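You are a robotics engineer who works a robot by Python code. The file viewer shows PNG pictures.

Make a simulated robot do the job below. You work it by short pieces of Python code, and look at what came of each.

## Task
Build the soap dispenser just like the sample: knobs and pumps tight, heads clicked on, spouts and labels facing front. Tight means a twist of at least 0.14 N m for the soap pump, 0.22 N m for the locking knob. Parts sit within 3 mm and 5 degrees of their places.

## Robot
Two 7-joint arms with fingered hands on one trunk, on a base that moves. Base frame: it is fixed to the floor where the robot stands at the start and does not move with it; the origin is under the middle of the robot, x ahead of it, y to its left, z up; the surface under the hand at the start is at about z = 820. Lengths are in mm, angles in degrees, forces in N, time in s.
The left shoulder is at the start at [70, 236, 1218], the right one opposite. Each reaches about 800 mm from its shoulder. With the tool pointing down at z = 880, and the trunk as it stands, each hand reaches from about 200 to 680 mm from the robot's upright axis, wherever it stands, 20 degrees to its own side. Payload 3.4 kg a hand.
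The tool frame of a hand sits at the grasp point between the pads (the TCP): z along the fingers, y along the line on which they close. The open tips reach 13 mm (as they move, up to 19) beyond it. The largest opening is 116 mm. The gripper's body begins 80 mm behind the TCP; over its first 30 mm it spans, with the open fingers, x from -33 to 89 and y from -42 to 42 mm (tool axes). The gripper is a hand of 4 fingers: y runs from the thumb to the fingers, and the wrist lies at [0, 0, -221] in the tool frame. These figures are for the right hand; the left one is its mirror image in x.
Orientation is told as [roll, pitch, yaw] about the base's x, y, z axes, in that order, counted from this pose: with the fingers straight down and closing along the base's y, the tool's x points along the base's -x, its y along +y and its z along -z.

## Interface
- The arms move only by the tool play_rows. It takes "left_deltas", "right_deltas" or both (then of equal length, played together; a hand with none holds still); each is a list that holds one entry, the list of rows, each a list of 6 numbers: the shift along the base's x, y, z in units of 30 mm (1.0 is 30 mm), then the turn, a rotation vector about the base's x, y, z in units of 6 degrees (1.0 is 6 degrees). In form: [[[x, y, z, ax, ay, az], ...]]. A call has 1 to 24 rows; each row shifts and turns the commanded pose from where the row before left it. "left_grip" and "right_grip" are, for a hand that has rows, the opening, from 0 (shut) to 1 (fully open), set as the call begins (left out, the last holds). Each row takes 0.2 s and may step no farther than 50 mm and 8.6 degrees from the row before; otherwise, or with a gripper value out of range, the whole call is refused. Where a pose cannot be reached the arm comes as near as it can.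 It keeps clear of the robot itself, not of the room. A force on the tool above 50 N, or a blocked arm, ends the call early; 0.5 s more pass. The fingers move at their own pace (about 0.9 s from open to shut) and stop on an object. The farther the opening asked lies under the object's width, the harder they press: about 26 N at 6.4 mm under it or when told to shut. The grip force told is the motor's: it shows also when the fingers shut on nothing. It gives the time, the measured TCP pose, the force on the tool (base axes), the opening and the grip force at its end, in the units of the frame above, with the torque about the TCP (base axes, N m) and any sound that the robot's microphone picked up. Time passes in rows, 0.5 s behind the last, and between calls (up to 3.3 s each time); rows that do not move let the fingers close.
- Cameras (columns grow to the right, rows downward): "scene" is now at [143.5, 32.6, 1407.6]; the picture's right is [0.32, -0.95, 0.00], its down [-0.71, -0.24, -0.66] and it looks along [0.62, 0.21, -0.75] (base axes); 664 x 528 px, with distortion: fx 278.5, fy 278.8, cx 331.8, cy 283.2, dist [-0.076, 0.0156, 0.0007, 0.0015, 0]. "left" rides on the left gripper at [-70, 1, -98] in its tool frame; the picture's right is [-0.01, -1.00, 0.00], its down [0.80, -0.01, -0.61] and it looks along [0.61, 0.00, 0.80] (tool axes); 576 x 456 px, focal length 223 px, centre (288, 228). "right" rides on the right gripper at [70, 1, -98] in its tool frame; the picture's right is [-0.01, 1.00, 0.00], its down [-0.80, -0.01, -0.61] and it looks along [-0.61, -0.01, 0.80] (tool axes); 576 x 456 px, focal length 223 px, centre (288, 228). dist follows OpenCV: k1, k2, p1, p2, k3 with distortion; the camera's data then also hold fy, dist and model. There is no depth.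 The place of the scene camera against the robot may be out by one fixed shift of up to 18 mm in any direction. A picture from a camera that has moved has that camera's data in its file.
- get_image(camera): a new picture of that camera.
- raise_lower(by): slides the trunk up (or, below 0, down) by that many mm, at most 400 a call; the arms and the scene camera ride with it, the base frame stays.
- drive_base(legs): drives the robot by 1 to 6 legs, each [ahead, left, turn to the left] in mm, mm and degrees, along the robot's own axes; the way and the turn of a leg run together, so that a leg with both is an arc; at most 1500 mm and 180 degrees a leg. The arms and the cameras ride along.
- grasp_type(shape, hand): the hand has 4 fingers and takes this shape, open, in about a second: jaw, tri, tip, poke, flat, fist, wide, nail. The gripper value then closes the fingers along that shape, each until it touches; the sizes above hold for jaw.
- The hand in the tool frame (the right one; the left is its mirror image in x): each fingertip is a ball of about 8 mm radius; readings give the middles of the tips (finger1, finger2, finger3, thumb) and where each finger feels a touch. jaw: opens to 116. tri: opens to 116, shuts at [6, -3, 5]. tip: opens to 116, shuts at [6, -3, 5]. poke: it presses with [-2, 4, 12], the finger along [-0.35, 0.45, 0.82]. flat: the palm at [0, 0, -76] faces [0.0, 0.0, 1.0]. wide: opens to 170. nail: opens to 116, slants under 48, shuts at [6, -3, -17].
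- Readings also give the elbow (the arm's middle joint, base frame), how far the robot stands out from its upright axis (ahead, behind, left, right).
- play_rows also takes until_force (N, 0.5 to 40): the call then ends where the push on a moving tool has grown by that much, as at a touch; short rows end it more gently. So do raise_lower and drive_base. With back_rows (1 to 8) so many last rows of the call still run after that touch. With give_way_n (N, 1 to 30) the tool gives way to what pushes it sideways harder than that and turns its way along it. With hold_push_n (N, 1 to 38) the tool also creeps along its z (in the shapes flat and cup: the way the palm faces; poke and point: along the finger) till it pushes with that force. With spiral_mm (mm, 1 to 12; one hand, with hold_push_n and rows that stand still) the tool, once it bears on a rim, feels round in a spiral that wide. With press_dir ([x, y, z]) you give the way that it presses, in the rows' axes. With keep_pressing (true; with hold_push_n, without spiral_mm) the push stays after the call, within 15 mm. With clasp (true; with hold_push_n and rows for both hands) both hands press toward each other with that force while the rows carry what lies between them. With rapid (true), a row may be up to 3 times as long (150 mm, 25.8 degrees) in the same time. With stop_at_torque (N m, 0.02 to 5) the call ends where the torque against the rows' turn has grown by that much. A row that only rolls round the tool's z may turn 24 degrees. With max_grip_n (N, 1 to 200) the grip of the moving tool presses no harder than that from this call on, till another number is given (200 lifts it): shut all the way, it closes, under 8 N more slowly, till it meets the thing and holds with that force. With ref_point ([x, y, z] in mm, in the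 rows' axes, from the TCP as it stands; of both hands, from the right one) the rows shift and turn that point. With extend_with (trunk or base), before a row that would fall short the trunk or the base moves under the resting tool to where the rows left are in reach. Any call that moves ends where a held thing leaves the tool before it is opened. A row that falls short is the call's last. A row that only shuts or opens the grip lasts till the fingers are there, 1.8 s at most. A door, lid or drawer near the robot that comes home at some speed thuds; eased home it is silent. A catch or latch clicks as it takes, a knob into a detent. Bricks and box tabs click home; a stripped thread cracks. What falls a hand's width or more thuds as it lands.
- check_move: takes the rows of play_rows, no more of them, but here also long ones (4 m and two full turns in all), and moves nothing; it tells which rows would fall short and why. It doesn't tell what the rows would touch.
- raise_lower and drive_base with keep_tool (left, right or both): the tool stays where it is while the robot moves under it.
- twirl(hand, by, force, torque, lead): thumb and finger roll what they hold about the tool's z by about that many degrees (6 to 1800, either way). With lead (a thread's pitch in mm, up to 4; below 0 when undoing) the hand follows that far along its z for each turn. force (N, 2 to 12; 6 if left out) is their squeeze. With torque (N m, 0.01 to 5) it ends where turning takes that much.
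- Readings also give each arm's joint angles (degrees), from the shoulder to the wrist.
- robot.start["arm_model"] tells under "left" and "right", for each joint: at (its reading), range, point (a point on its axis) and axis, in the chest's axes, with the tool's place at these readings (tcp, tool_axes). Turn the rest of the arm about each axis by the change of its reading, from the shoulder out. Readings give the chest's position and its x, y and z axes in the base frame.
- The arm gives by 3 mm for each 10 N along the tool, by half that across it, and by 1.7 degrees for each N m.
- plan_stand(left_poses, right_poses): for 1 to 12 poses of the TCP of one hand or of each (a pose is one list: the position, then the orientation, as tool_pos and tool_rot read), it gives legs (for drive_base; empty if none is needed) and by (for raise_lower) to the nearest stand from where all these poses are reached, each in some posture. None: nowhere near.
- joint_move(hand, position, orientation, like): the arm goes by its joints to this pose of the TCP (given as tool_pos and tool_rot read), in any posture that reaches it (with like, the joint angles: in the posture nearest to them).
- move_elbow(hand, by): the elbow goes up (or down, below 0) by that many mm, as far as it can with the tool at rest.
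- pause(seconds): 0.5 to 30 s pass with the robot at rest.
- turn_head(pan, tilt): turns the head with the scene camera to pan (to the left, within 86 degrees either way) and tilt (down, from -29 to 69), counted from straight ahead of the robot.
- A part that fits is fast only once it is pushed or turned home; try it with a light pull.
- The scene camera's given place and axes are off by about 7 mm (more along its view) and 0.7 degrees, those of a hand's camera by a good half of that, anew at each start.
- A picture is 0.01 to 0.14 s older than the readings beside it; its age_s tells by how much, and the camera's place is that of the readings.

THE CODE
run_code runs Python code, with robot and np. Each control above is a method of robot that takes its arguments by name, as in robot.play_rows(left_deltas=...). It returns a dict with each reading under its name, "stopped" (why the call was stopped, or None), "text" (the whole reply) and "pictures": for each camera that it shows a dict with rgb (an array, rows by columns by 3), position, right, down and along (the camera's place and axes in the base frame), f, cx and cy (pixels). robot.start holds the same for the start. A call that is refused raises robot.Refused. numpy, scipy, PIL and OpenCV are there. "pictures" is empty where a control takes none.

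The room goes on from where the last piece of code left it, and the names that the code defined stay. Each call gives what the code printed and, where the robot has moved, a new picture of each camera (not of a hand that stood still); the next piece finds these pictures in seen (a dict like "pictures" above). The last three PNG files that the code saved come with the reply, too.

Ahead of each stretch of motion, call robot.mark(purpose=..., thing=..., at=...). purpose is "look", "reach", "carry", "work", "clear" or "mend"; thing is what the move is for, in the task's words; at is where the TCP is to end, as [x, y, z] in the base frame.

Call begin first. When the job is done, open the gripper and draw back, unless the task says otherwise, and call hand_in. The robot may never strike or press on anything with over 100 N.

Request:
begin()

```text
The code runs in /workdir/runs/start0.
time: 0.0
left_tool_pos: [334.4, 336.8, 1115.3]
left_tool_rot: [0.0, 0.1, 0.0]
left_contact_force: [-0.2, -0.2, -0.6]
left_wrist_torque: [-0.02, 0.01, -0.04]
left_finger_gap: 115.9
left_grasp_force: 0.1
left_shape: jaw
left_fingertips: [[-18.8, 66.1, 5.5], [19.3, 66.0, 4.8], [19.8, -65.7, 5.0], [-19.4, -66.1, 4.2]]
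left_joint angles: [41.0, 82.8, -13.9, 128.1, -76.8, 114.7, -45.6]
left_elbow: [118.3, 511.0, 1208.2]
right_tool_pos: [410.3, -25.7, 1199.2]
right_tool_rot: [0.0, 0.1, 0.0]
right_contact_force: [-0.2, -1.2, 0.0]
right_wrist_torque: [0.02, -0.02, -0.03]
right_finger_gap: 115.9
right_grasp_force: 0.1
right_shape: jaw
right_fingertips: [[19.3, 64.9, 4.7], [-19.4, 65.6, 5.2], [-18.9, -65.3, 4.4], [19.5, -65.7, 4.9]]
right_joint angles: [102.4, 16.8, -67.7, 90.9, -76.5, 115.0, 169.5]
right_elbow: [330.2, -291.4, 1287.0]
trunk travel left (down, up): [-725.0, 215.0]
robot x, y, heading: [-0.5, 1.2, 0.0]
stands out: [452.0, 263.0, 577.0, 357.0]
chest position: [2.8, 2.0, 1218.2]
chest axes: [[1.0, 0.0, -0.0023], [0.0, 1.0, -0.0012], [0.0023, 0.0012, 1.0]]
head pan, tilt: [18.9, 48.7]
at 0 s; pictures: scene, right, left
```

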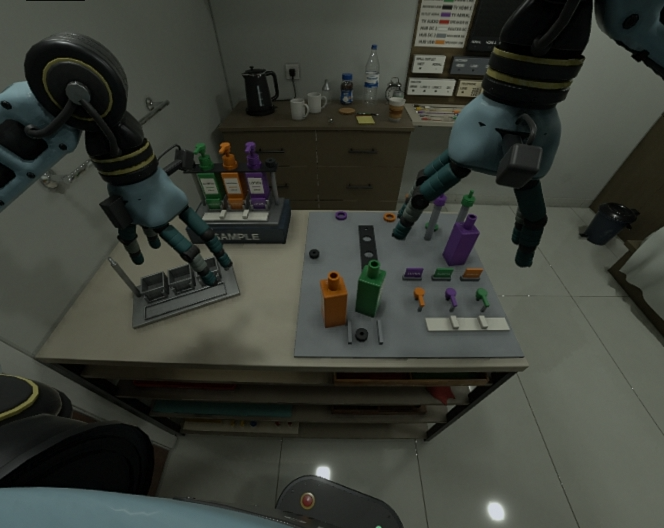

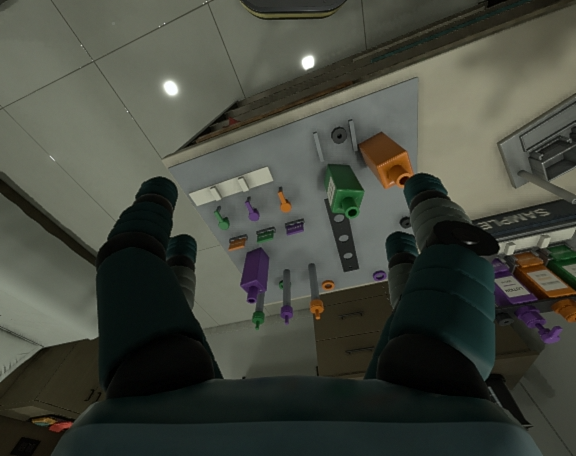

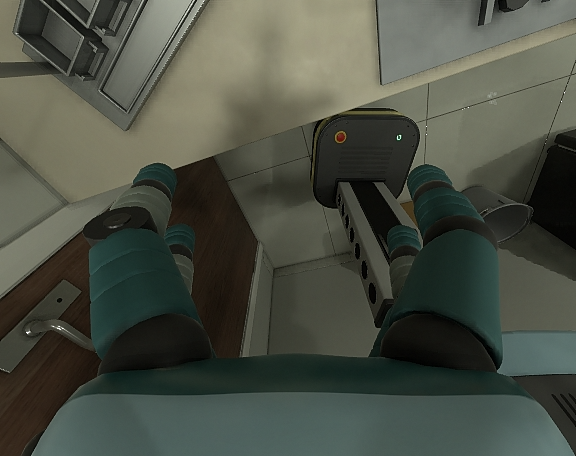

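```python
import numpy as np, cv2, json
from PIL import Image
print(robot.start.keys())
for k,p in robot.start['pictures'].items():
    print(k,{a:(b if a!='rgb' else b.shape) for a,b in p.items()})
print(robot.start['arm_model'])
def crop(p,box,s,name):
    im=Image.fromarray(p['rgb'] if isinstance(p,dict) else p).crop(box)
    im=im.resize((int(im.width*s),int(im.height*s)),Image.BICUBIC); im.save(name)
P=robot.start['pictures']
crop(P['scene'],(90,120,310,340),5,'a.png')
crop(P['scene'],(290,170,540,370),5,'b.png')
crop(P['right'],(160,70,576,350),3,'c.png')
import os; print(os.listdir('.'))
```

```text
dict_keys(['stopped', 'text', 'time', 'left_tool_pos', 'left_tool_rot', 'left_contact_force', 'left_wrist_torque', 'left_finger_gap', 'left_grasp_force', 'left_shape', 'left_fingertips', 'left_joint angles', 'left_elbow', 'right_tool_pos', 'right_tool_rot', 'right_contact_force', 'right_wrist_torque', 'right_finger_gap', 'right_grasp_force', 'right_shape', 'right_fingertips', 'right_joint angles', 'right_elbow', 'trunk travel left (down, up)', 'robot x, y, heading', 'stands out', 'chest position', 'chest axes', 'head pan, tilt', 'pictures', 'arm_model'])
scene {'position': array([ 143.5,   32.6, 1407.6]), 'right': array([ 3.239e-01, -9.461e-01,  4.000e-04]), 'down': array([-0.7127, -0.2443, -0.6575]), 'along': array([ 0.6222,  0.2127, -0.7534]), 'f': 278.5, 'cx': 331.8, 'cy': 283.2, 'fy': 278.8, 'dist': array([-0.076 ,  0.0156,  0.0007,  0.0015,  0.    ]), 'model': 'radial', 'age_s': 0.12, 'rgb': (528, 664, 3)}
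right {'position': array([ 340.1,  -24.5, 1297.7]), 'right': array([0.0099, 1.    , 0.0014]), 'down': array([ 0.795 , -0.0087,  0.6066]), 'along': array([ 0.6066, -0.0049, -0.795 ]), 'f': 223.3, 'cx': 288.0, 'cy': 228.0, 'age_s': 0.096, 'rgb': (456, 576, 3)}
left {'position': array([ 406.8,  336.8, 1213.4]), 'right': array([ 0.0093, -1.    ,  0.0012]), 'down': array([-0.7942, -0.0066,  0.6077]), 'along': array([-0.6076, -0.0066, -0.7942]), 'f': 223.3, 'cx': 288.0, 'cy': 228.0, 'age_s': 0.097, 'rgb': (456, 576, 3)}
{'left': {'at': [41.03, 82.84, -13.87, 128.13, -76.77, 114.68, -45.58], 'range': [[-66.0, 170.0], [-23.0, 147.0], [-147.0, 147.0], [2.0, 144.0], [-164.0, 164.0], [-115.0, 115.0], [-172.0, 172.0]], 'point': [[67.2, 167.7, 0.5], [67.2, 234.6, 0.5], [73.9, 316.0, -7.1], [115.1, 505.1, -11.6], [195.5, 465.1, 35.1], [329.1, 333.7, 121.6], [329.3, 333.8, 66.6]], 'axis': [[0.0, -1.0, -0.0012], [0.7528, -0.0008, 0.6582], [-0.082, -0.9923, 0.0926], [0.4536, -0.1198, -0.8831], [-0.6474, 0.6367, -0.4189], [0.7, 0.7141, 0.0035], [-0.0035, -0.0015, 1.0]], 'slides': [False, False, False, False, False, False, False], 'tcp': [329.9, 334.1, -99.8], 'tool_axes': [[-1.0, 0.0002, -0.0035], [0.0002, 1.0, 0.0015], [0.0035, 0.0015, -1.0]]}, 'right': {'at': [102.44, 16.77, -67.71, 90.91, -76.5, 115.02, 169.54], 'range': [[-66.0, 170.0], [-23.0, 147.0], [-147.0, 147.0], [2.0, 144.0], [-164.0, 164.0], [-115.0, 115.0], [-172.0, 172.0]], 'point': [[67.2, -170.7, 0.0], [67.2, -237.6, 0.0], [143.9, -261.3, 17.0], [327.9, -291.2, 69.2], [370.6, -212.6, 116.7], [404.2, -29.0, 204.6], [404.5, -28.8, 149.6]], 'axis': [[0.0, -1.0, -0.0012], [0.2177, 0.0012, -0.976], [0.9345, -0.2888, 0.208], [-0.3082, -0.3643, 0.8788], [0.163, 0.8899, 0.4261], [-0.9833, 0.182, -0.0038], [0.0044, 0.0027, -1.0]],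 'slides': [False, False, False, False, False, False, False], 'tcp': [405.2, -28.4, -16.8], 'tool_axes': [[-1.0, 0.0004, -0.0044], [0.0004, 1.0, 0.0027], [0.0044, 0.0027, -1.0]]}}
['now.json', '.link', '.new', 'a.png', '.mark', 'c.png', '.shown', 'printed.txt', 'pics', 'b.png']
at 0 s; pictures: a.png, b.png, c.png
```

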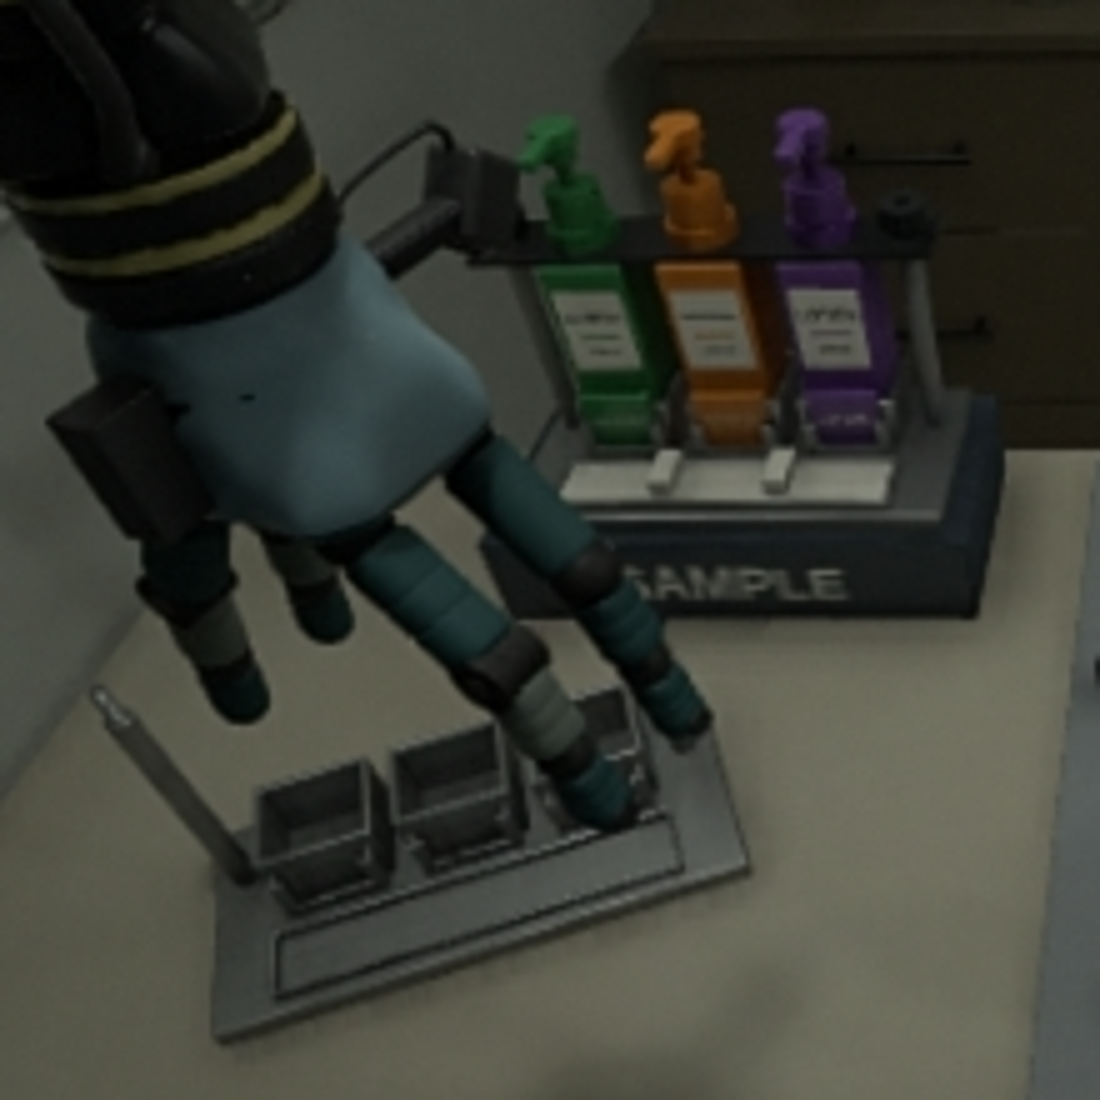

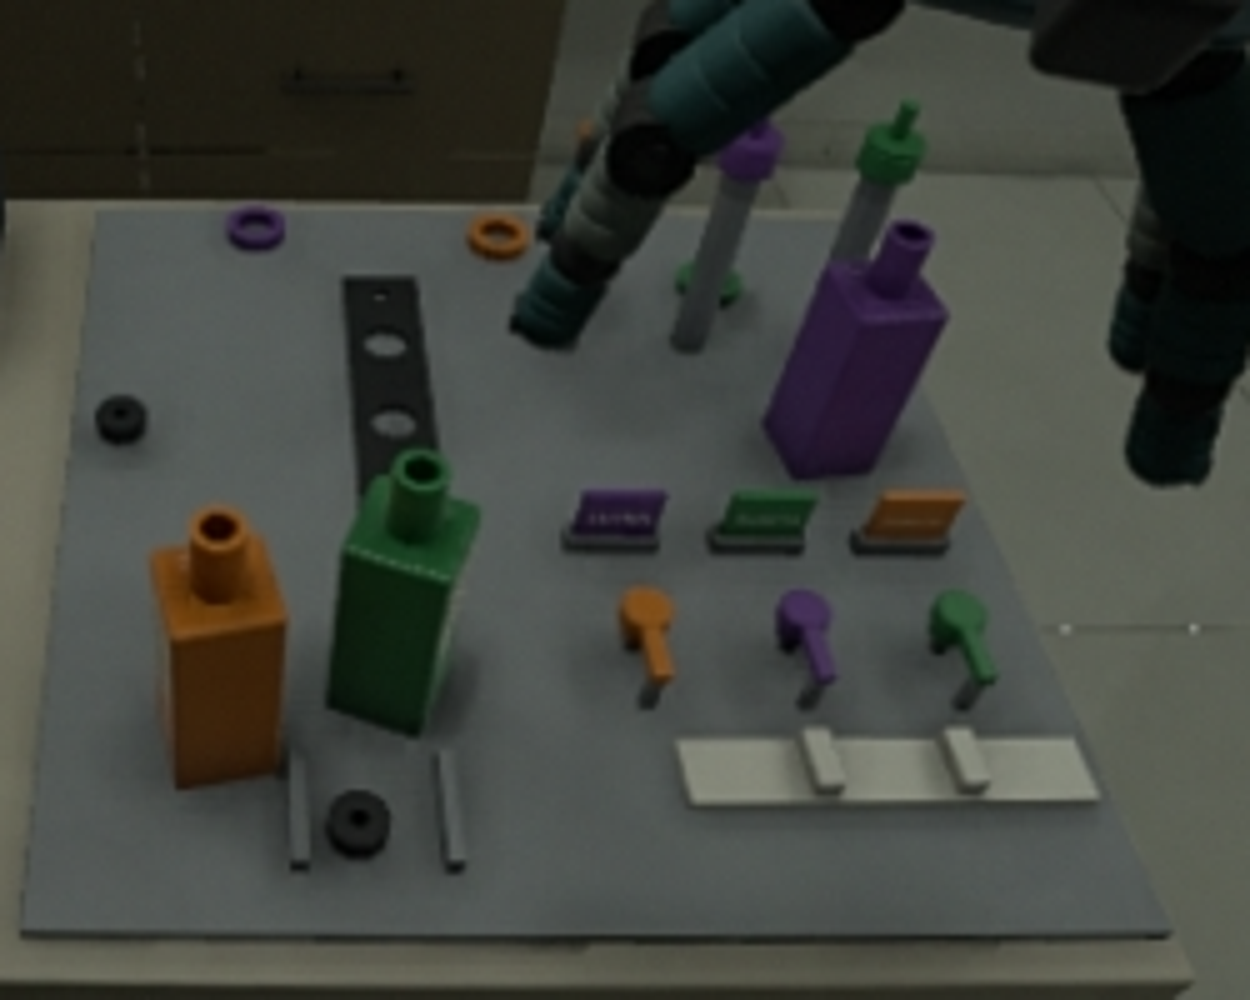

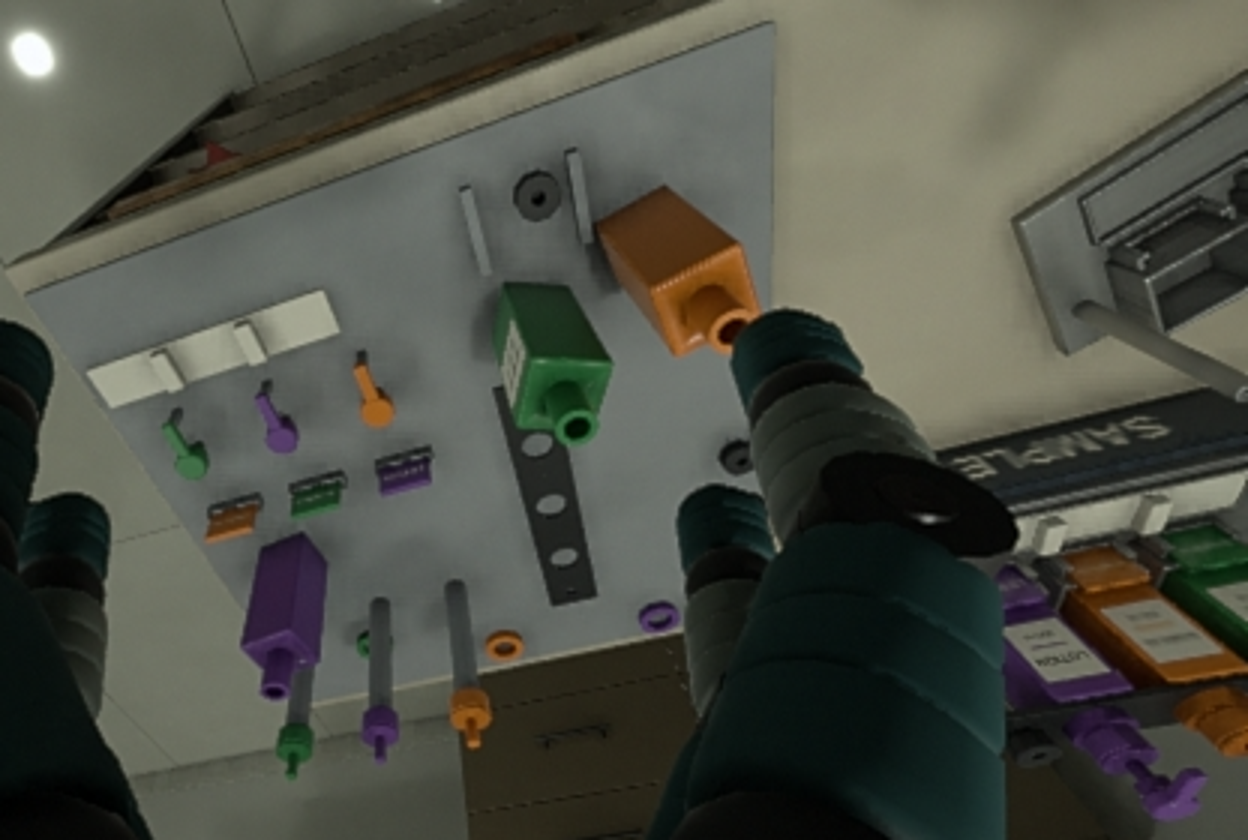

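```python
from scipy.spatial.transform import Rotation as Rot
from scipy.optimize import least_squares
import pickle
np.set_printoptions(precision=1,suppress=True,linewidth=160)
def Kof(p): return np.array([[p['f'],0,p['cx']],[0,p.get('fy',p['f']),p['cy']],[0,0,1.]])
def Rof(p): return np.array([p['right'],p['down'],p['along']],float).T
def ray(p,uv):
    uv=np.array(uv,float).reshape(-1,1,2)
    n=cv2.undistortPointsIter(uv,Kof(p),np.array(p.get('dist',np.zeros(5)),float),None,None,(3,50,1e-9)).reshape(-1,2)
    d=np.c_[n,np.ones(len(n))]@Rof(p).T
    return d/np.linalg.norm(d,axis=1)[:,None]
def onz(p,uv,z):
    d=ray(p,uv); o=np.array(p['position'],float)
    return (o+d*((z-o[2])/d[:,2])[:,None]).squeeze()
def proj(p,X):
    X=np.array(X,float).reshape(-1,3); c=(X-p['position'])@Rof(p)
    u,_=cv2.projectPoints(c,np.zeros(3),np.zeros(3),Kof(p),np.array(p.get('dist',np.zeros(5)),float))
    return u.reshape(-1,2).squeeze()
def tri(obs):
    A=np.zeros((3,3));b=np.zeros(3)
    for p,uv in obs:
        d=ray(p,uv)[0];M=np.eye(3)-np.outer(d,d);A+=M;b+=M@p['position']
    X=np.linalg.solve(A,b)
    return X,[np.round(proj(p,X)-uv,1) for p,uv in obs]
def avg(cam,n=6):
    ps=[robot.get_image(camera=cam)['pictures'][cam] for i in range(n)]
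    p=dict(ps[-1]); p['rgb']=np.mean([q['rgb'].astype(float) for q in ps],0).round().astype(np.uint8); return p
S0=avg('scene'); R0=avg('right'); L0=avg('left')
A=lambda x,y:(90+(x+.5)/5-.5,120+(y+.5)/5-.5)
B=lambda x,y:(290+(x+.5)/5-.5,170+(y+.5)/5-.5)
C=lambda x,y:(160+(x+.5)/3-.5,70+(y+.5)/3-.5)
for n,b,c in [('matFL',(22,933),(773,22)),('matFR',(1170,933),(27,292)),('knob1',(358,817),(537,196)),('knob2',(121,411),(738,458)),('gr neck',(421,468),(577,427)),('or neck',(218,524),(733,330)),('pu neck',(910,236),(274,690)),('ringP',(255,224),(658,617)),('ringO',(498,234),(504,645)),('barh1',(385,344),(564,556)),('barh2',(393,423),(551,503)),('barh0',(381,297),(571,591)),('headO',(647,608),(377,412)),('headP',(803,611),(282,438)),('headG',(960,612),(191,463)),('pumpG',(909,105),(291,773)),('trayFL',(692,805),(324,291)),('trayFR',(1099,799),(87,371))]:
    print(n,tri([(S0,B(*b)),(R0,C(*c))]),onz(S0,B(*b),822),onz(R0,C(*c),822))
for n,a in [('baseFL',(218,1036)),('baseFR',(750,868)),('post L',(240,875)),('sampFL',(515,617)),('sampFR',(978,615))]:
    print(n,onz(S0,A(*a),826))
print(onz(R0,[C(1012,220),C(1066,353),C(1085,312)],828))
print(onz(L0,[(125,129),(20,0),(52,68)],828))
def enh(im,g=0.6):
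    return (255*(im/255.)**g).astype(np.uint8)
crop(enh(S0['rgb']),(160,130,300,250),8,'a.png')
crop(enh(L0['rgb']),(0,0,220,140),5,'b.png')
crop(enh(R0['rgb'][::-1,::-1]),(0,100,140,380),4,'c.png')
```

```text
matFL (array([369.5, 190.6, 862.9]), [array([1.6, 2.1]), array([3. , 1.8])]) [390.  208.1 822. ] [369.6 204.7 822. ]
matFR (array([ 496.7, -246.9,  907.5]), [array([-2.2, -0.1]), array([-2.4,  0.4])]) [ 558.4 -299.9  822. ] [ 530.2 -290.2  822. ]
knob1 (array([448.2,  67. , 900.4]), [array([2.2, 2. ]), array([3.3, 1.6])]) [499.   78.9 822. ] [466.3  78.  822. ]
knob2 (array([650.6, 252.1, 888.5]), [array([1.9, 4.1]), array([4., 4.])]) [731.2 292.6 822. ] [687.7 282.3 822. ]
gr neck (array([ 523.5,   73.2, 1028.7]), [array([2.3, 3.4]), array([4.2, 3.5])]) [742.6 105.1 822. ] [653.7 135.8 822. ]
or neck (array([ 479. ,  140. , 1018.1]), [array([2.2, 3.9]), array([4.9, 4.1])]) [660.1 205.  822. ] [566.1 240.9 822. ]
pu neck (array([ 532.2,  -58.3, 1165.8]), [array([2.9, 1.9]), array([4.6, 1.9])]) [1093.4 -177.5  822. ] [1021.4 -161.8  822. ]
ringP (array([848.7, 240.3, 878.5]), [array([1.2, 4.1]), array([2.9, 4.2])]) [946.3 274.  822. ] [896.7 261.8 822. ]
ringO (array([843.2,  87.3, 912.5]), [array([1.6, 3.9]), array([2.8, 3.8])]) [991.9 106.9 822. ] [941.5 102.1 822. ]
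barh1 (array([742.7, 129.6, 897.9]), [array([1.7, 3.5]), array([3. , 3.3])]) [847.  153.4 822. ] [805.3 147.8 822. ]
barh2 (array([681.2, 109.6, 899.7]), [array([1.9, 3.2]), array([3.2, 2.9])]) [775.3 130.4 822. ] [737.3 125.5 822. ]
barh0 (array([799.2, 146.1, 885.2]), [array([1.2, 3.2]), array([2.4, 3.1])]) [894. 168. 822.] [855.4 162.6 822. ]
headO (array([561.3, -26.8, 946.6]), [array([1.8, 1.3]), array([2.4, 0.9])]) [677.1 -37.4 822. ] [637.  -33.4 822. ]
headP (array([566.3, -85.5, 964.6]), [array([1.2, 0.5]), array([1.4, 0.3])]) [ 703.1 -120.2  822. ] [ 662.2 -115.3  822. ]
headG (array([ 571.7, -140.3,  980.9]), [array([-0.1, -0. ]), array([-0.1,  0. ])]) [ 731.2 -204.8  822. ] [ 687.9 -198.2  822. ]
pumpG (array([ 530.8,  -46.5, 1201.2]), [array([3.7, 6.1]), array([7.8, 8.9])]) [1285.9 -177.9  822. ] [1208.3 -159.5  822. ]
trayFL (array([498.7, -61.2, 905. ]), [array([0.7, 0.4]), array([0.8, 0.2])]) [557.9 -74.9 822. ] [531.7 -70.8 822. ]
trayFR (array([ 542.1, -216.3,  923.1]), [array([-1.5, -0.1]), array([-1.5,  0.2])]) [ 626.3 -271.9  822. ] [ 596.1 -264.2  822. ]
baseFL [322.7 625.4 826. ]
baseFR [508.8 421.8 826. ]
post L [409.3 694.2 826. ]
sampFL [641.1 681.7 826. ]
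sampFR [738.1 393.2 826. ]
[[483.7 403.8 828. ]
 [585.3 501.9 828. ]
 [551.5 495.6 828. ]]
[[311.8 599.8 828. ]
 [459.1 663.5 828. ]
 [391.7 667.1 828. ]]
at 0 s; pictures: a.png, b.png, c.png
```

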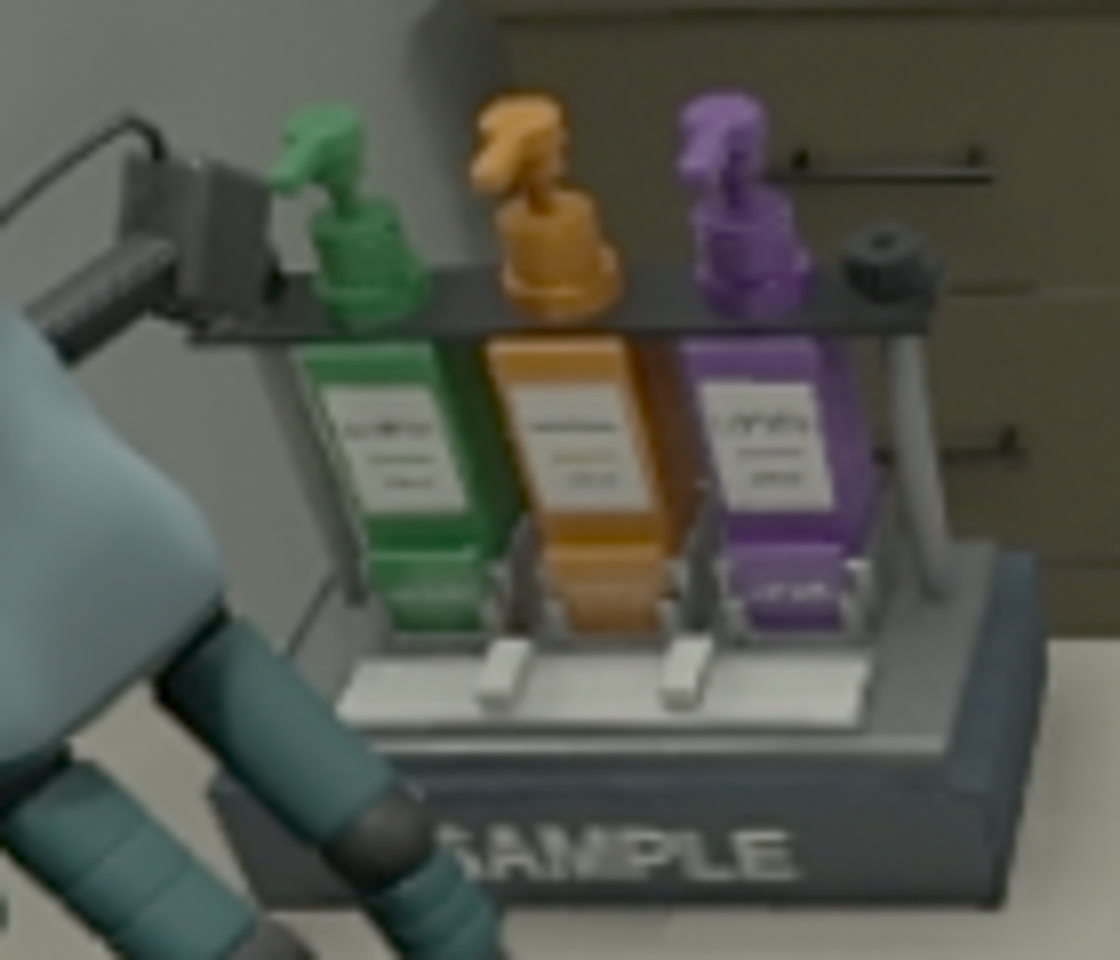

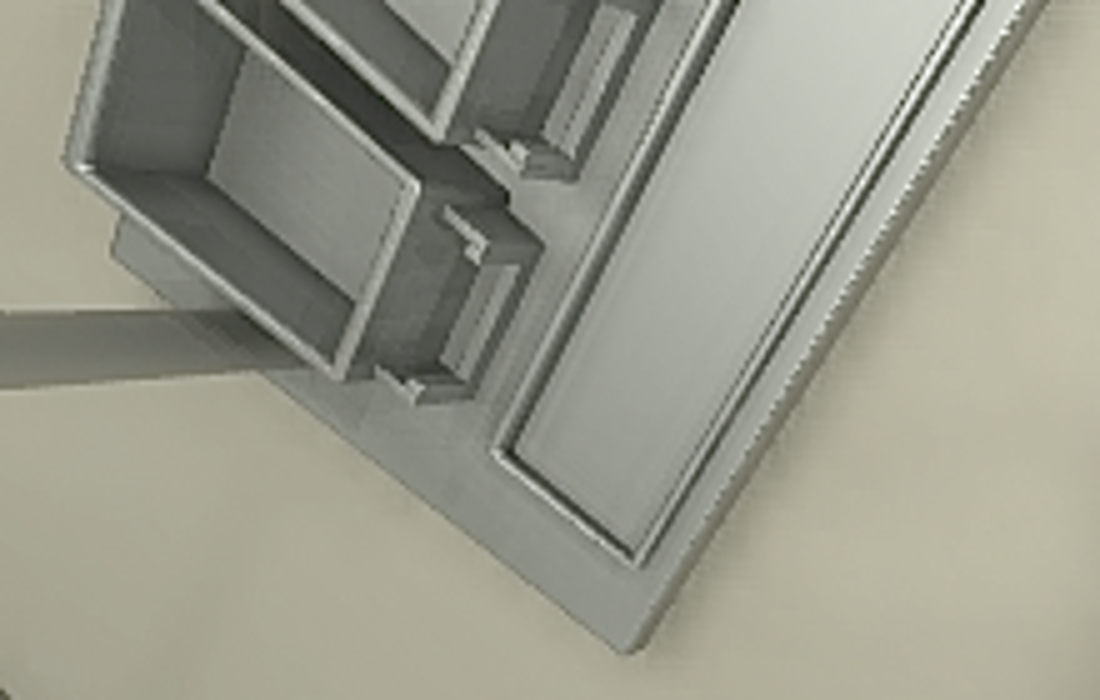

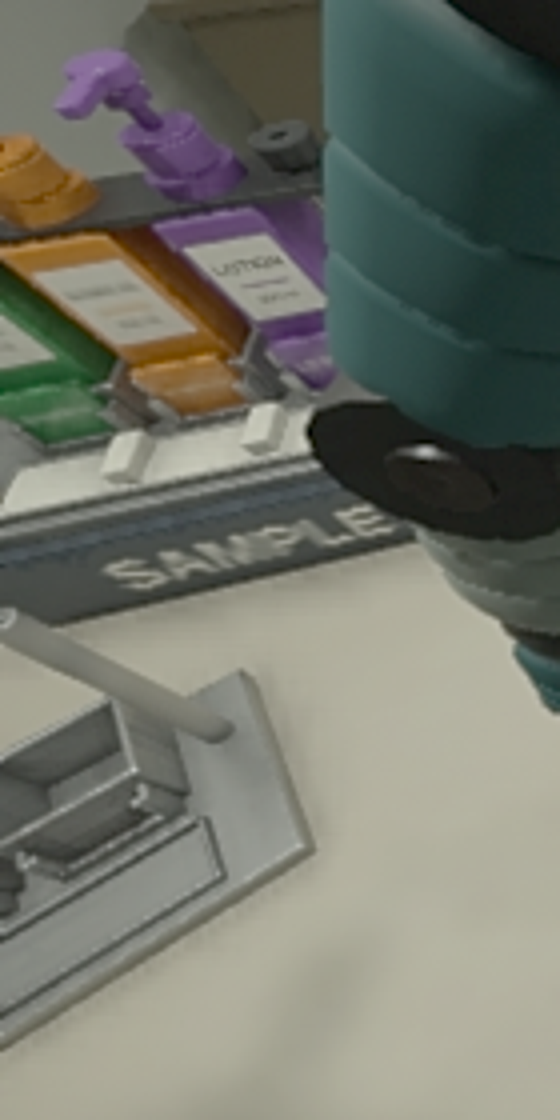

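```python
print(tri([(S0,(307,500)),(L0,(341,137))]))
for z in (200,250,300):
    print(z,onz(L0,[(320,120),(360,110),(400,111),(420,135),(411,190),(320,205),(312,170)],z))
print('edge',onz(L0,[(70,202),(200,159),(330,116),(450,78),(575,37)],820))
print('edge R',onz(R0,[C(5,265),C(700,2)],820))
print(robot.start['text'])
crop(enh(L0['rgb']),(250,60,576,360),3,'a.png')
crop(enh(S0['rgb']),(0,0,664,528),2,'b.png')
print(os.listdir('pics'))
```

```text
(array([155.3, 122.3, 285.4]), [array([ 0.2, -0.1]), array([-0.1,  0.1])])
200 [[ 199.9  200.1  200. ]
 [ 238.7   40.9  200. ]
 [ 236.6 -123.2  200. ]
 [ 144.1 -239.3  200. ]
 [-121.2 -291.7  200. ]
 [-213.7  160.3  200. ]
 [ -19.4  217.2  200. ]]
250 [[ 210.1  206.9  250. ]
 [ 247.    55.5  250. ]
 [ 245.  -100.5  250. ]
 [ 157.  -210.9  250. ]
 [ -95.1 -260.7  250. ]
 [-183.   169.   250. ]
 [   1.7  223.1  250. ]]
300 [[ 220.3  213.6  300. ]
 [ 255.3   70.1  300. ]
 [ 253.4  -77.8  300. ]
 [ 170.  -182.5  300. ]
 [ -69.1 -229.7  300. ]
 [-152.4  177.7  300. ]
 [  22.7  229.   300. ]]
edge [[168.7 777.6 820. ]
 [260.3 492.8 820. ]
 [332.5 268.3 820. ]
 [384.7  98.6 820. ]
 [431.9 -48.7 820. ]]
edge R [[ 510.5 -300.4  820. ]
 [ 359.6  159.7  820. ]]
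time: 0.0
left_tool_pos: [334.4, 336.8, 1115.3]
left_tool_rot: [0.0, 0.1, 0.0]
left_contact_force: [-0.2, -0.2, -0.6]
left_wrist_torque: [-0.02, 0.01, -0.04]
left_finger_gap: 115.9
left_grasp_force: 0.1
left_shape: jaw
left_fingertips: [[-18.8, 66.1, 5.5], [19.3, 66.0, 4.8], [19.8, -65.7, 5.0], [-19.4, -66.1, 4.2]]
left_joint angles: [41.0, 82.8, -13.9, 128.1, -76.8, 114.7, -45.6]
left_elbow: [118.3, 511.0, 1208.2]
right_tool_pos: [410.3, -25.7, 1199.2]
right_tool_rot: [0.0, 0.1, 0.0]
right_contact_force: [-0.2, -1.2, 0.0]
right_wrist_torque: [0.02, -0.02, -0.03]
right_finger_gap: 115.9
right_grasp_force: 0.1
right_shape: jaw
right_fingertips: [[19.3, 64.9, 4.7], [-19.4, 65.6, 5.2], [-18.9, -65.3, 4.4], [19.5, -65.7, 4.9]]
right_joint angles: [102.4, 16.8, -67.7, 90.9, -76.5, 115.0, 169.5]
right_elbow: [330.2, -291.4, 1287.0]
trunk travel left (down, up): [-725.0, 215.0]
robot x, y, heading: [-0.5, 1.2, 0.0]
stands out: [452.0, 263.0, 577.0, 357.0]
chest position: [2.8, 2.0, 1218.2]
chest axes: [[1.0, 0.0, -0.0023], [0.0, 1.0, -0.0012], [0.0023, 0.0012, 1.0]]
head pan, tilt: [18.9, 48.7]
['001_scene.png', '014_left.png', '001_right.png', '012_right.png', '011_right.json', '000_scene.png', '010_right.json', '000_left.json', '016_left.json', '006_scene.png', '001_right.json', '000_left.png', '002_scene.png', '007_scene.png', '017_left.json', '000_scene.json', '013_right.json', '015_left.png', '011_right.png', '005_scene.png', '018_left.png', '005_scene.json', '003_scene.json', '009_right.json', '003_scene.png', '000_right.png', '017_left.png', '001_left.png', '006_scene.json', '009_right.png', '001_left.json', '018_left.json', '015_left.json', '007_scene.json', '014_left.json', '019_left.json', '019_left.png', '004_scene.json', '002_scene.json', '004_scene.png', '016_left.png',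 '008_right.json', '013_right.png', '012_right.json', '010_right.png', '001_scene.json', '000_right.json', '008_right.png']
at 0 s; pictures: a.png, b.png
```

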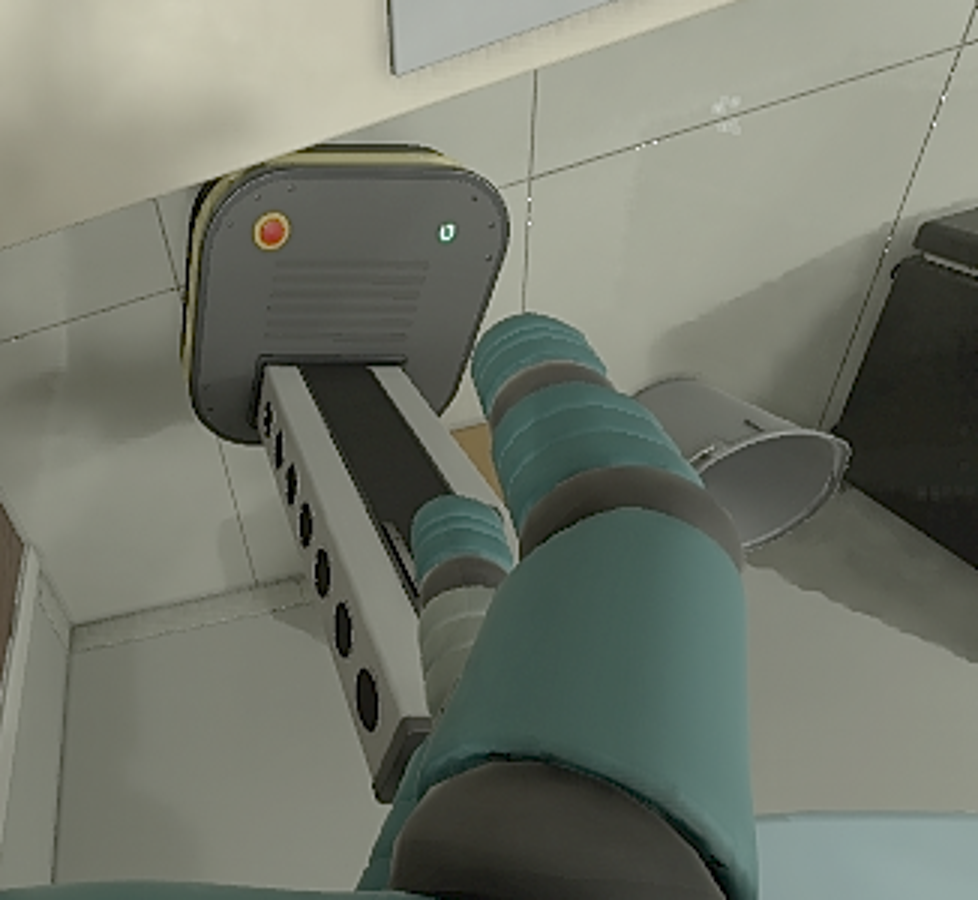

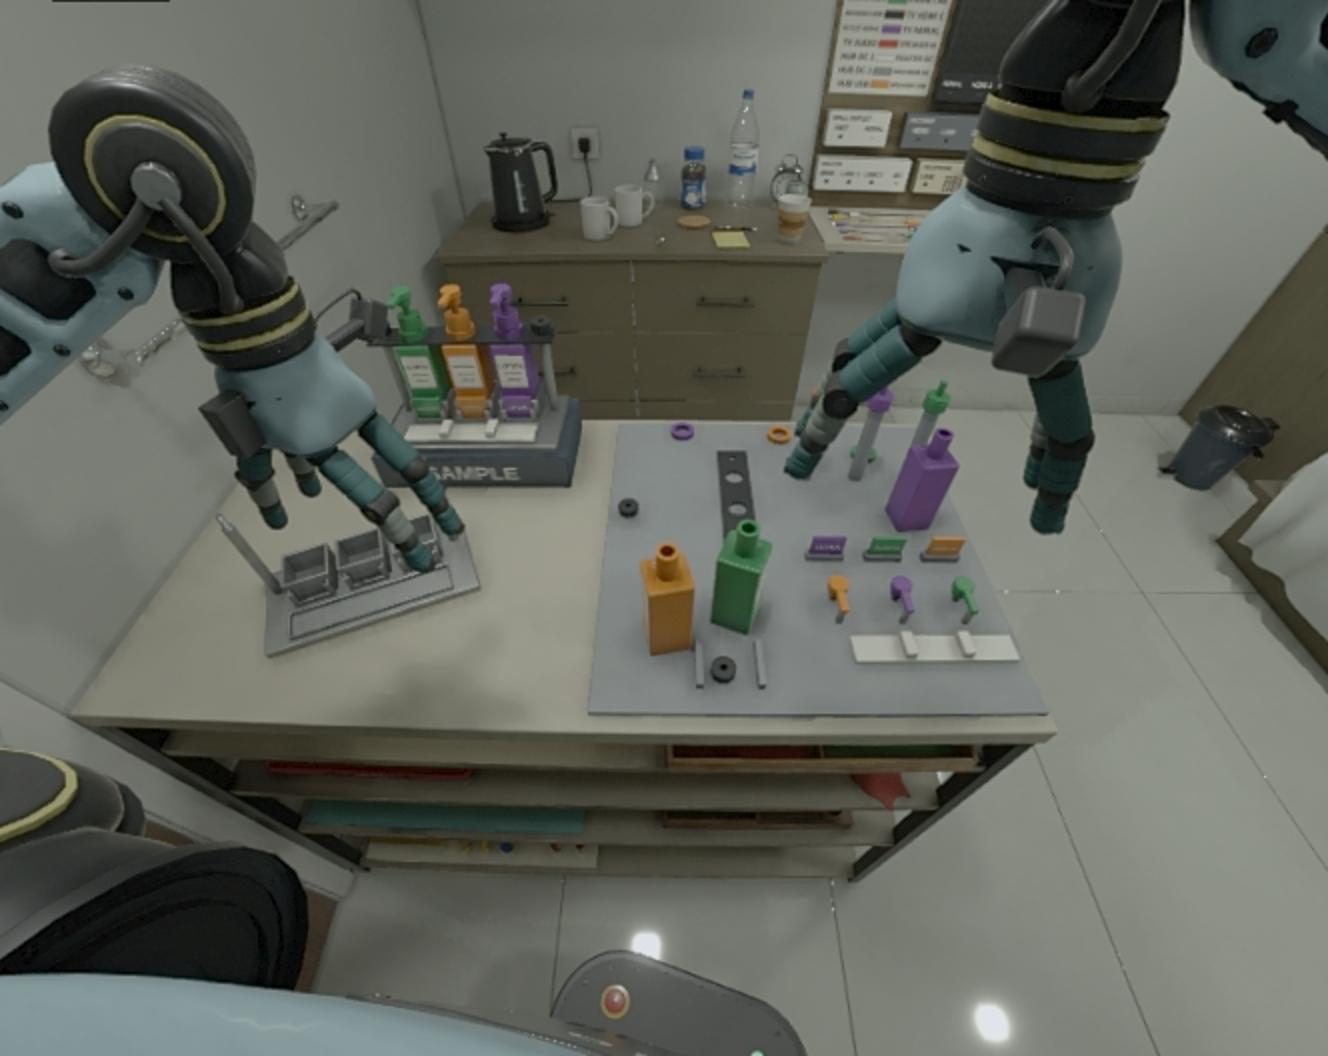

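```python
lib = r'''
R00=np.diag([-1.,1,-1])
def Rrpy(r): return Rot.from_euler('xyz',r,degrees=True).as_matrix()@R00
def rpy(R): return Rot.from_matrix(R@R00).as_euler('xyz',degrees=True)
def Rz(a): return Rot.from_euler('z',a,degrees=True).as_matrix()
def Rax(ax,a): ax=np.array(ax,float); return Rot.from_rotvec(ax/np.linalg.norm(ax)*np.radians(a)).as_matrix()
def dirv(a): return np.array([np.cos(np.radians(a)),np.sin(np.radians(a)),0.])
def RT(yaw,tilt=0,tdir=None):
    # tool down with given yaw; then lean so that fingers point toward heading tdir by tilt
    R=Rz(yaw)@R00
    if tilt:
        if tdir is None: tdir=yaw
        R=Rax(dirv(tdir-90),tilt)@R
    return R
Z=np.array([0,0,1.])
YT=17.7
def T2B(u,v,z=0): return dirv(YT)*u+dirv(YT+90)*v+Z*z
def B2T(p): p=np.array(p,float); return np.array([p[...,:2]@dirv(YT)[:2],p[...,:2]@dirv(YT+90)[:2]]+([p[...,2]] if p.shape[-1]>2 else [])).T
AM=robot.start['arm_model']
def fk(h,q,full=False):
    m=AM[h];R=np.eye(3);t=np.zeros(3);pts=[]
    for i in range(7):
        p=np.array(m['point'][i]);pts.append(R@p+t)
        Ri=Rax(m['axis'][i],q[i]-m['at'][i]); t=t+R@(p-Ri@p); R=R@Ri
    P=R@np.array(m['tcp'])+t; RR=R@np.array(m['tool_axes']).T
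    return (P,RR,pts) if full else (P,RR)
def ik(h,P,R,stand,q0=None,cz=1218,w=1e-3):
    c=np.array([stand[0],stand[1],cz]);Q=Rz(stand[2]);Pl=Q.T@(np.array(P)-c);Rl=Q.T@R
    rg=np.array(AM[h]['range']); q0=np.clip(np.array(q0 if q0 is not None else [60,50,-40,80,-60,100,0.]),rg[:,0]+.1,rg[:,1]-.1)
    def f(q):
        p,r=fk(h,q); return np.r_[p-Pl,200*Rot.from_matrix(r@Rl.T).as_rotvec(),w*(q-q0)]
    s=least_squares(f,q0,bounds=(rg[:,0],rg[:,1]),max_nfev=60)
    return s.x,np.linalg.norm(s.fun[:6])
class St: pass
st=St(); st.r=dict(robot.start); st.log=[]
def upd(r):
    st.r.update({k:v for k,v in r.items() if k not in('pictures',)}); st.last=r; return r
def pos(h='right'): return np.array(st.r[h+'_tool_pos'],float)
def rot(h='right'): return Rrpy(st.r[h+'_tool_rot'])
def stand(): return np.array(st.r['robot x, y, heading'],float)
def show(r=None,h='right',full=False):
    r=r or st.last
    if full: print(r['text']); return
    keys=['tool_pos','tool_rot','contact_force','wrist_torque','finger_gap','grasp_force','joint angles']
    print(h[0].upper(),'t',r.get('time'),'stop:',r.get('stopped'),' '.join(k.split('_')[-1]+'='+str(np.round(r[h+'_'+k],2).tolist()) for k in keys if h+'_'+k in r))
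    known=('time','left_tool','right_tool','left_contact_force:','right_contact_force:','left_wrist','right_wrist','left_finger_gap','right_finger_gap','left_fingertips','right_fingertips','left_grasp','right_grasp','left_shape','right_shape','left_joint','right_joint','left_elbow','right_elbow','trunk travel','robot x','stands out','chest','head pan','at ')
    for l in r['text'].split('\n'):
        if l.strip() and not l.startswith(known): print('    |',l[:400])
def mkpath(P0,R0_,wps,step=40,astep=7.5,blend=40,ease=True,n=None):
    # wps: list of (P,R); returns dense samples by cost, corners rounded
    Ps=[np.array(P0,float)];Rs=[R0_]
    for P,R in wps: Ps.append(np.array(P,float) if P is not None else Ps[-1]); Rs.append(R if R is not None else Rs[-1])
    pp=[Ps[0]];rr=[Rs[0]]
    for i in range(1,len(Ps)):
        rv=Rot.from_matrix(Rs[i]@Rs[i-1].T).as_rotvec();L=np.linalg.norm(Ps[i]-Ps[i-1])
        m=max(2,int(max(L,np.degrees(np.linalg.norm(rv))*step/astep)/1.0))
        for s in np.linspace(0,1,m+1)[1:]:
            pp.append(Ps[i-1]+(Ps[i]-Ps[i-1])*s); rr.append(Rot.from_rotvec(rv*s).as_matrix()@Rs[i-1])
    pp=np.array(pp);N=len(pp)
    if blend and len(Ps)>2:
        q=pp.copy()
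        for i in range(N):
            k=min(int(blend),i,N-1-i); q[i]=pp[i-k:i+k+1].mean(0)
        pp=q
    rr=Rot.from_matrix(np.array(rr))
    c=np.r_[0,np.cumsum(np.maximum(np.linalg.norm(np.diff(pp,axis=0),axis=1)/step,np.degrees((rr[1:]*rr[:-1].inv()).magnitude())/astep))]
    tot=c[-1]
    if n is None: n=max(1,int(np.ceil(tot+(1.0 if ease and tot>1.5 else 0)-1e-6)))
    w=np.ones(n)
    if ease and n>=3: w[0]=.55;w[-1]=.45
    tt=np.cumsum(w)/w.sum()*tot
    out=[]
    for t in tt:
        i=min(N-1,max(1,np.searchsorted(c,t))); a=0 if c[i]==c[i-1] else min(1,(t-c[i-1])/(c[i]-c[i-1]))
        out.append((pp[i-1]+(pp[i]-pp[i-1])*a,(Rot.from_rotvec((rr[i]*rr[i-1].inv()).as_rotvec()*a)*rr[i-1]).as_matrix()))
    out[-1]=(Ps[-1],Rs[-1])
    return out
def torows(P0,R0_,path):
    rows=[]
    for P,R in path:
        rows.append(np.r_[(P-P0)/30,np.degrees(Rot.from_matrix(R@R0_.T).as_rotvec())/6].tolist());P0,R0_=P,R
    return rows
def rows_to(h,wps,**k): return torows(pos(h),rot(h),mkpath(pos(h),rot(h),wps,**k))
def play(h,rows,grip=None,quiet=False,**k):
    nch=int(np.ceil(len(rows)/24)); sz=int(np.ceil(len(rows)/nch))
    for i in range(0,len(rows),sz):
        a={h+'_deltas':[rows[i:i+sz]]}
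        if grip is not None and i==0: a[h+'_grip']=float(grip)
        r=upd(robot.play_rows(**a,**k))
        if r['stopped']: break
    if not quiet: show(r,h)
    return r
def play2(lrows,rrows,lgrip=None,rgrip=None,**k):
    n=max(len(lrows),len(rrows)); lrows=lrows+[[0]*6]*(n-len(lrows)); rrows=rrows+[[0]*6]*(n-len(rrows))
    nch=int(np.ceil(n/24)); sz=int(np.ceil(n/nch))
    for i in range(0,n,sz):
        a={'left_deltas':[lrows[i:i+sz]],'right_deltas':[rrows[i:i+sz]]}
        if i==0 and lgrip is not None: a['left_grip']=float(lgrip)
        if i==0 and rgrip is not None: a['right_grip']=float(rgrip)
        r=upd(robot.play_rows(**a,**k))
        if r['stopped']: break
    show(r,'left');show(r,'right');return r
def chk(h,rows):
    if len(rows)>24:
        # merge pairs
        g=int(np.ceil(len(rows)/24));o=[]
        for i in range(0,len(rows),g):
            s=np.array(rows[i:i+g]);R=Rot.identity()
            for x in s: R=Rot.from_rotvec(np.radians(x[3:]*6))*R
            o.append(np.r_[s[:,:3].sum(0),np.degrees(R.as_rotvec())/6].tolist())
        rows=o
    r=robot.check_move(**{h+'_deltas':[rows]}); print('CHK',r['text'][:700]); return r
def go(h,wps,grip=None,step=40,astep=7.5,blend=30,still=0,**k):
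    return play(h,rows_to(h,wps,step=step,astep=astep,blend=blend)+[[0]*6]*still,grip,**k)
def drive_to(x,y,hd,**k):
    s=stand();dth=(hd-s[2]+180)%360-180
    d=Rz(-s[2])@np.array([x-s[0],y-s[1],0]);a=np.radians(dth)
    if abs(a)>1e-4: d=Rz(-dth/2)@d*(a/2)/np.sin(a/2)
    r=upd(robot.drive_base(legs=[[float(d[0]),float(d[1]),float(dth)]],**k));print('drive',r['stopped'],stand(),'T',B2T(stand()[:2]));return r
PIC={}
def snap(name,cams=('scene','right'),n=4):
    for c in cams:
        p=avg(c,n);p['cam']=c;p['state']=dict(st.r);PIC[name+'_'+c[0]]=p
    pickle.dump(PIC,open('PIC.pkl','wb'))
def mark(p,t,at): robot.mark(purpose=p,thing=t,at=[float(round(x,1)) for x in at])
'''
open('lib.py','w').write(lib); exec(lib)
for k,p,c in (('0_s',S0,'scene'),('0_r',R0,'right'),('0_l',L0,'left')): p['cam']=c;p['state']=dict(st.r);PIC[k]=p
print('wall',B2T(onz(S0,[(0,320),(100,400),(175,450)],0)),'table corners',B2T(onz(S0,[(35,357),(527,367)],820)),'foot',B2T(onz(S0,[(182,434),(426,440)],0)))
pts={'trayC':onz(R0,C(208,348),825),'plateP':onz(R0,C(403,455),825),'plateO':onz(R0,C(234,503),825),'headO':onz(R0,C(377,412),850),'headG':onz(R0,C(191,463),850),'pumpO':onz(R0,C(455,587),822),'pumpP':onz(R0,C(380,603),822),'ringP':onz(R0,C(658,617),828),'ringO':onz(R0,C(504,645),828),'ringG':onz(R0,C(375,643),828),'bar':onz(R0,C(551,503),826),'knob1':onz(R0,C(537,196),836),'knob2':onz(R0,C(738,458),836),'postL':np.array([391.7,667.1,828]),'postR':np.array([551.5,495.6,828])}
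for k,v in pts.items(): print(k,v,B2T(v))
for h in('left','right'):
    m=np.array(AM[h]['point']);print(np.linalg.norm(m[3]-m[1]),np.linalg.norm(m[5]-m[3]),np.linalg.norm(m[5]-AM[h]['tcp']))
```

```text
wall [[1012.7 2179.5    0. ]
 [ 554.  1190.7    0. ]
 [ 353.6  706.9    0. ]] table corners [[ 406.8  716.5  820. ]
 [ 414.8 -453.8  820. ]] foot [[ 422.3  697.3    0. ]
 [ 430.1 -439.     0. ]]
trayC [ 575.5 -163.4  825. ] [ 498.5 -330.6  825. ]
plateP [679.1 -11.6 825. ] [ 643.4 -217.5  825. ]
plateO [ 731.5 -166.1  825. ] [ 646.4 -380.7  825. ]
headO [619.5 -32.9 850. ] [ 580.1 -219.7  850. ]
headG [ 667.4 -187.9  850. ] [ 578.7 -382.   850. ]
pumpO [848.1  42.8 822. ] [ 821.  -217.1  822. ]
pumpP [871.4 -34.3 822. ] [ 819.7 -297.6  822. ]
ringP [889.7 258.2 828. ] [926.1 -24.5 828. ]
ringO [933.9 100.5 828. ] [ 920.2 -188.2  828. ]
ringG [928.8 -40.6 828. ] [ 872.5 -321.1  828. ]
bar [733.9 124.2 826. ] [ 736.9 -104.8  826. ]
knob1 [462.5  75.  836. ] [463.4 -69.2 836. ]
knob2 [677.5 273.3 836. ] [728.5  54.4 836. ]
postL [391.7 667.1 828. ] [576.  516.4 828. ]
postR [551.5 495.6 828. ] [676.1 304.5 828. ]
274.97467156085486 304.82158716206436 221.40180667736203
275.00198181104076 304.8010662711008 221.40307134274357
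at 0 s; pictures: none, as the robot has not moved
```

```python
print('door floor',B2T(onz(L0,[(217,162),(240,207),(256,242),(275,268),(345,262)],0)))
print('handle',B2T(onz(L0,[(30,328),(95,345)],1000)))
print('wall floor scene',B2T(onz(S0,[(178,445),(168,455),(160,480)],0)))
s=np.r_[T2B(85,165)[:2],YT+45];print(s)
tests=[('postL',T2B(576,516,1000),41),('postR',T2B(676,304,1000),41),('pumpG_hi',T2B(600,460,1130),41),('slotG',T2B(560,440,880),131),('slotG',T2B(560,440,880),-49),('plateO',T2B(646,-381,850),108),('plateO',T2B(646,-381,850),-72),('tray',T2B(498,-331,830),18),('tray',T2B(498,-331,830),-72),('tray',T2B(498,-331,830),108),('bar',T2B(737,-105,830),18),('knob1',T2B(463,-69,830),18),('knob2',T2B(728,54,830),18),('headG',T2B(579,-382,850),18)]
for n,P,y in tests:
    q,e=ik('right',P,RT(y),s);print(n,y,q,round(e,1))
crop(enh(L0['rgb']),(0,100,300,456),3,'a.png')
```

```text
door floor [[ 162.6  711.3    0. ]
 [-145.6  712.6    0. ]
 [-450.4  726.8    0. ]
 [-748.5  686.1    0. ]
 [-845.1  145.9    0. ]]
handle [[ 253.7  762.9 1000. ]
 [ 166.3  701.8 1000. ]]
wall floor scene [[374.8 700.1   0. ]
 [331.6 732.2   0. ]
 [234.4 732.1   0. ]]
[ 30.8 183.   62.7]
postL 41 [ 86.5  11.7 -81.9  50.7 -97.4  93.7 150.2] 0.0
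postR 41 [  69.8   53.8  -61.6   87.7 -102.5  101.3  141.4] 0.0
pumpG_hi 41 [101.9  22.4 -84.8  59.7 -85.2 104.1 150.1] 0.0
slotG 131 [  62.5   27.4  -69.9   77.2 -115.    90.8   67.1] 0.0
slotG -49 [  69.9   29.   -81.3   77.2 -106.7   85.1 -110.8] 0.0
plateO 108 [  13.8   93.1 -119.9   35.3   18.6   59.1  -56.7] 0.0
plateO -72 [  79.5  123.5 -119.6   74.3  -90.    50.2 -172. ] 68.1
tray 18 [  28.9  119.1 -125.2   87.9    5.5   27.3   23.6] 0.0
tray -72 [  65.8  139.4 -125.9  100.2  -90.    36.2 -172. ] 39.7
tray 108 [  51.7  128.8 -129.    87.9  -36.2   31.3  -37.8] 0.0
bar 18 [ 21.4  98.7 -66.1  75.9 -66.7  50.4 105.7] 0.0
knob1 18 [ -8.7 126.  -76.4 138.7  11.  -13.4  42. ] 0.0
knob2 18 [ 34.9  85.6 -61.4  86.9 -92.5  63.5 135.5] 0.0
headG 18 [  30.   107.6 -126.5   59.3    7.    46.    29.4] 0.0
at 0 s; pictures: a.png
```

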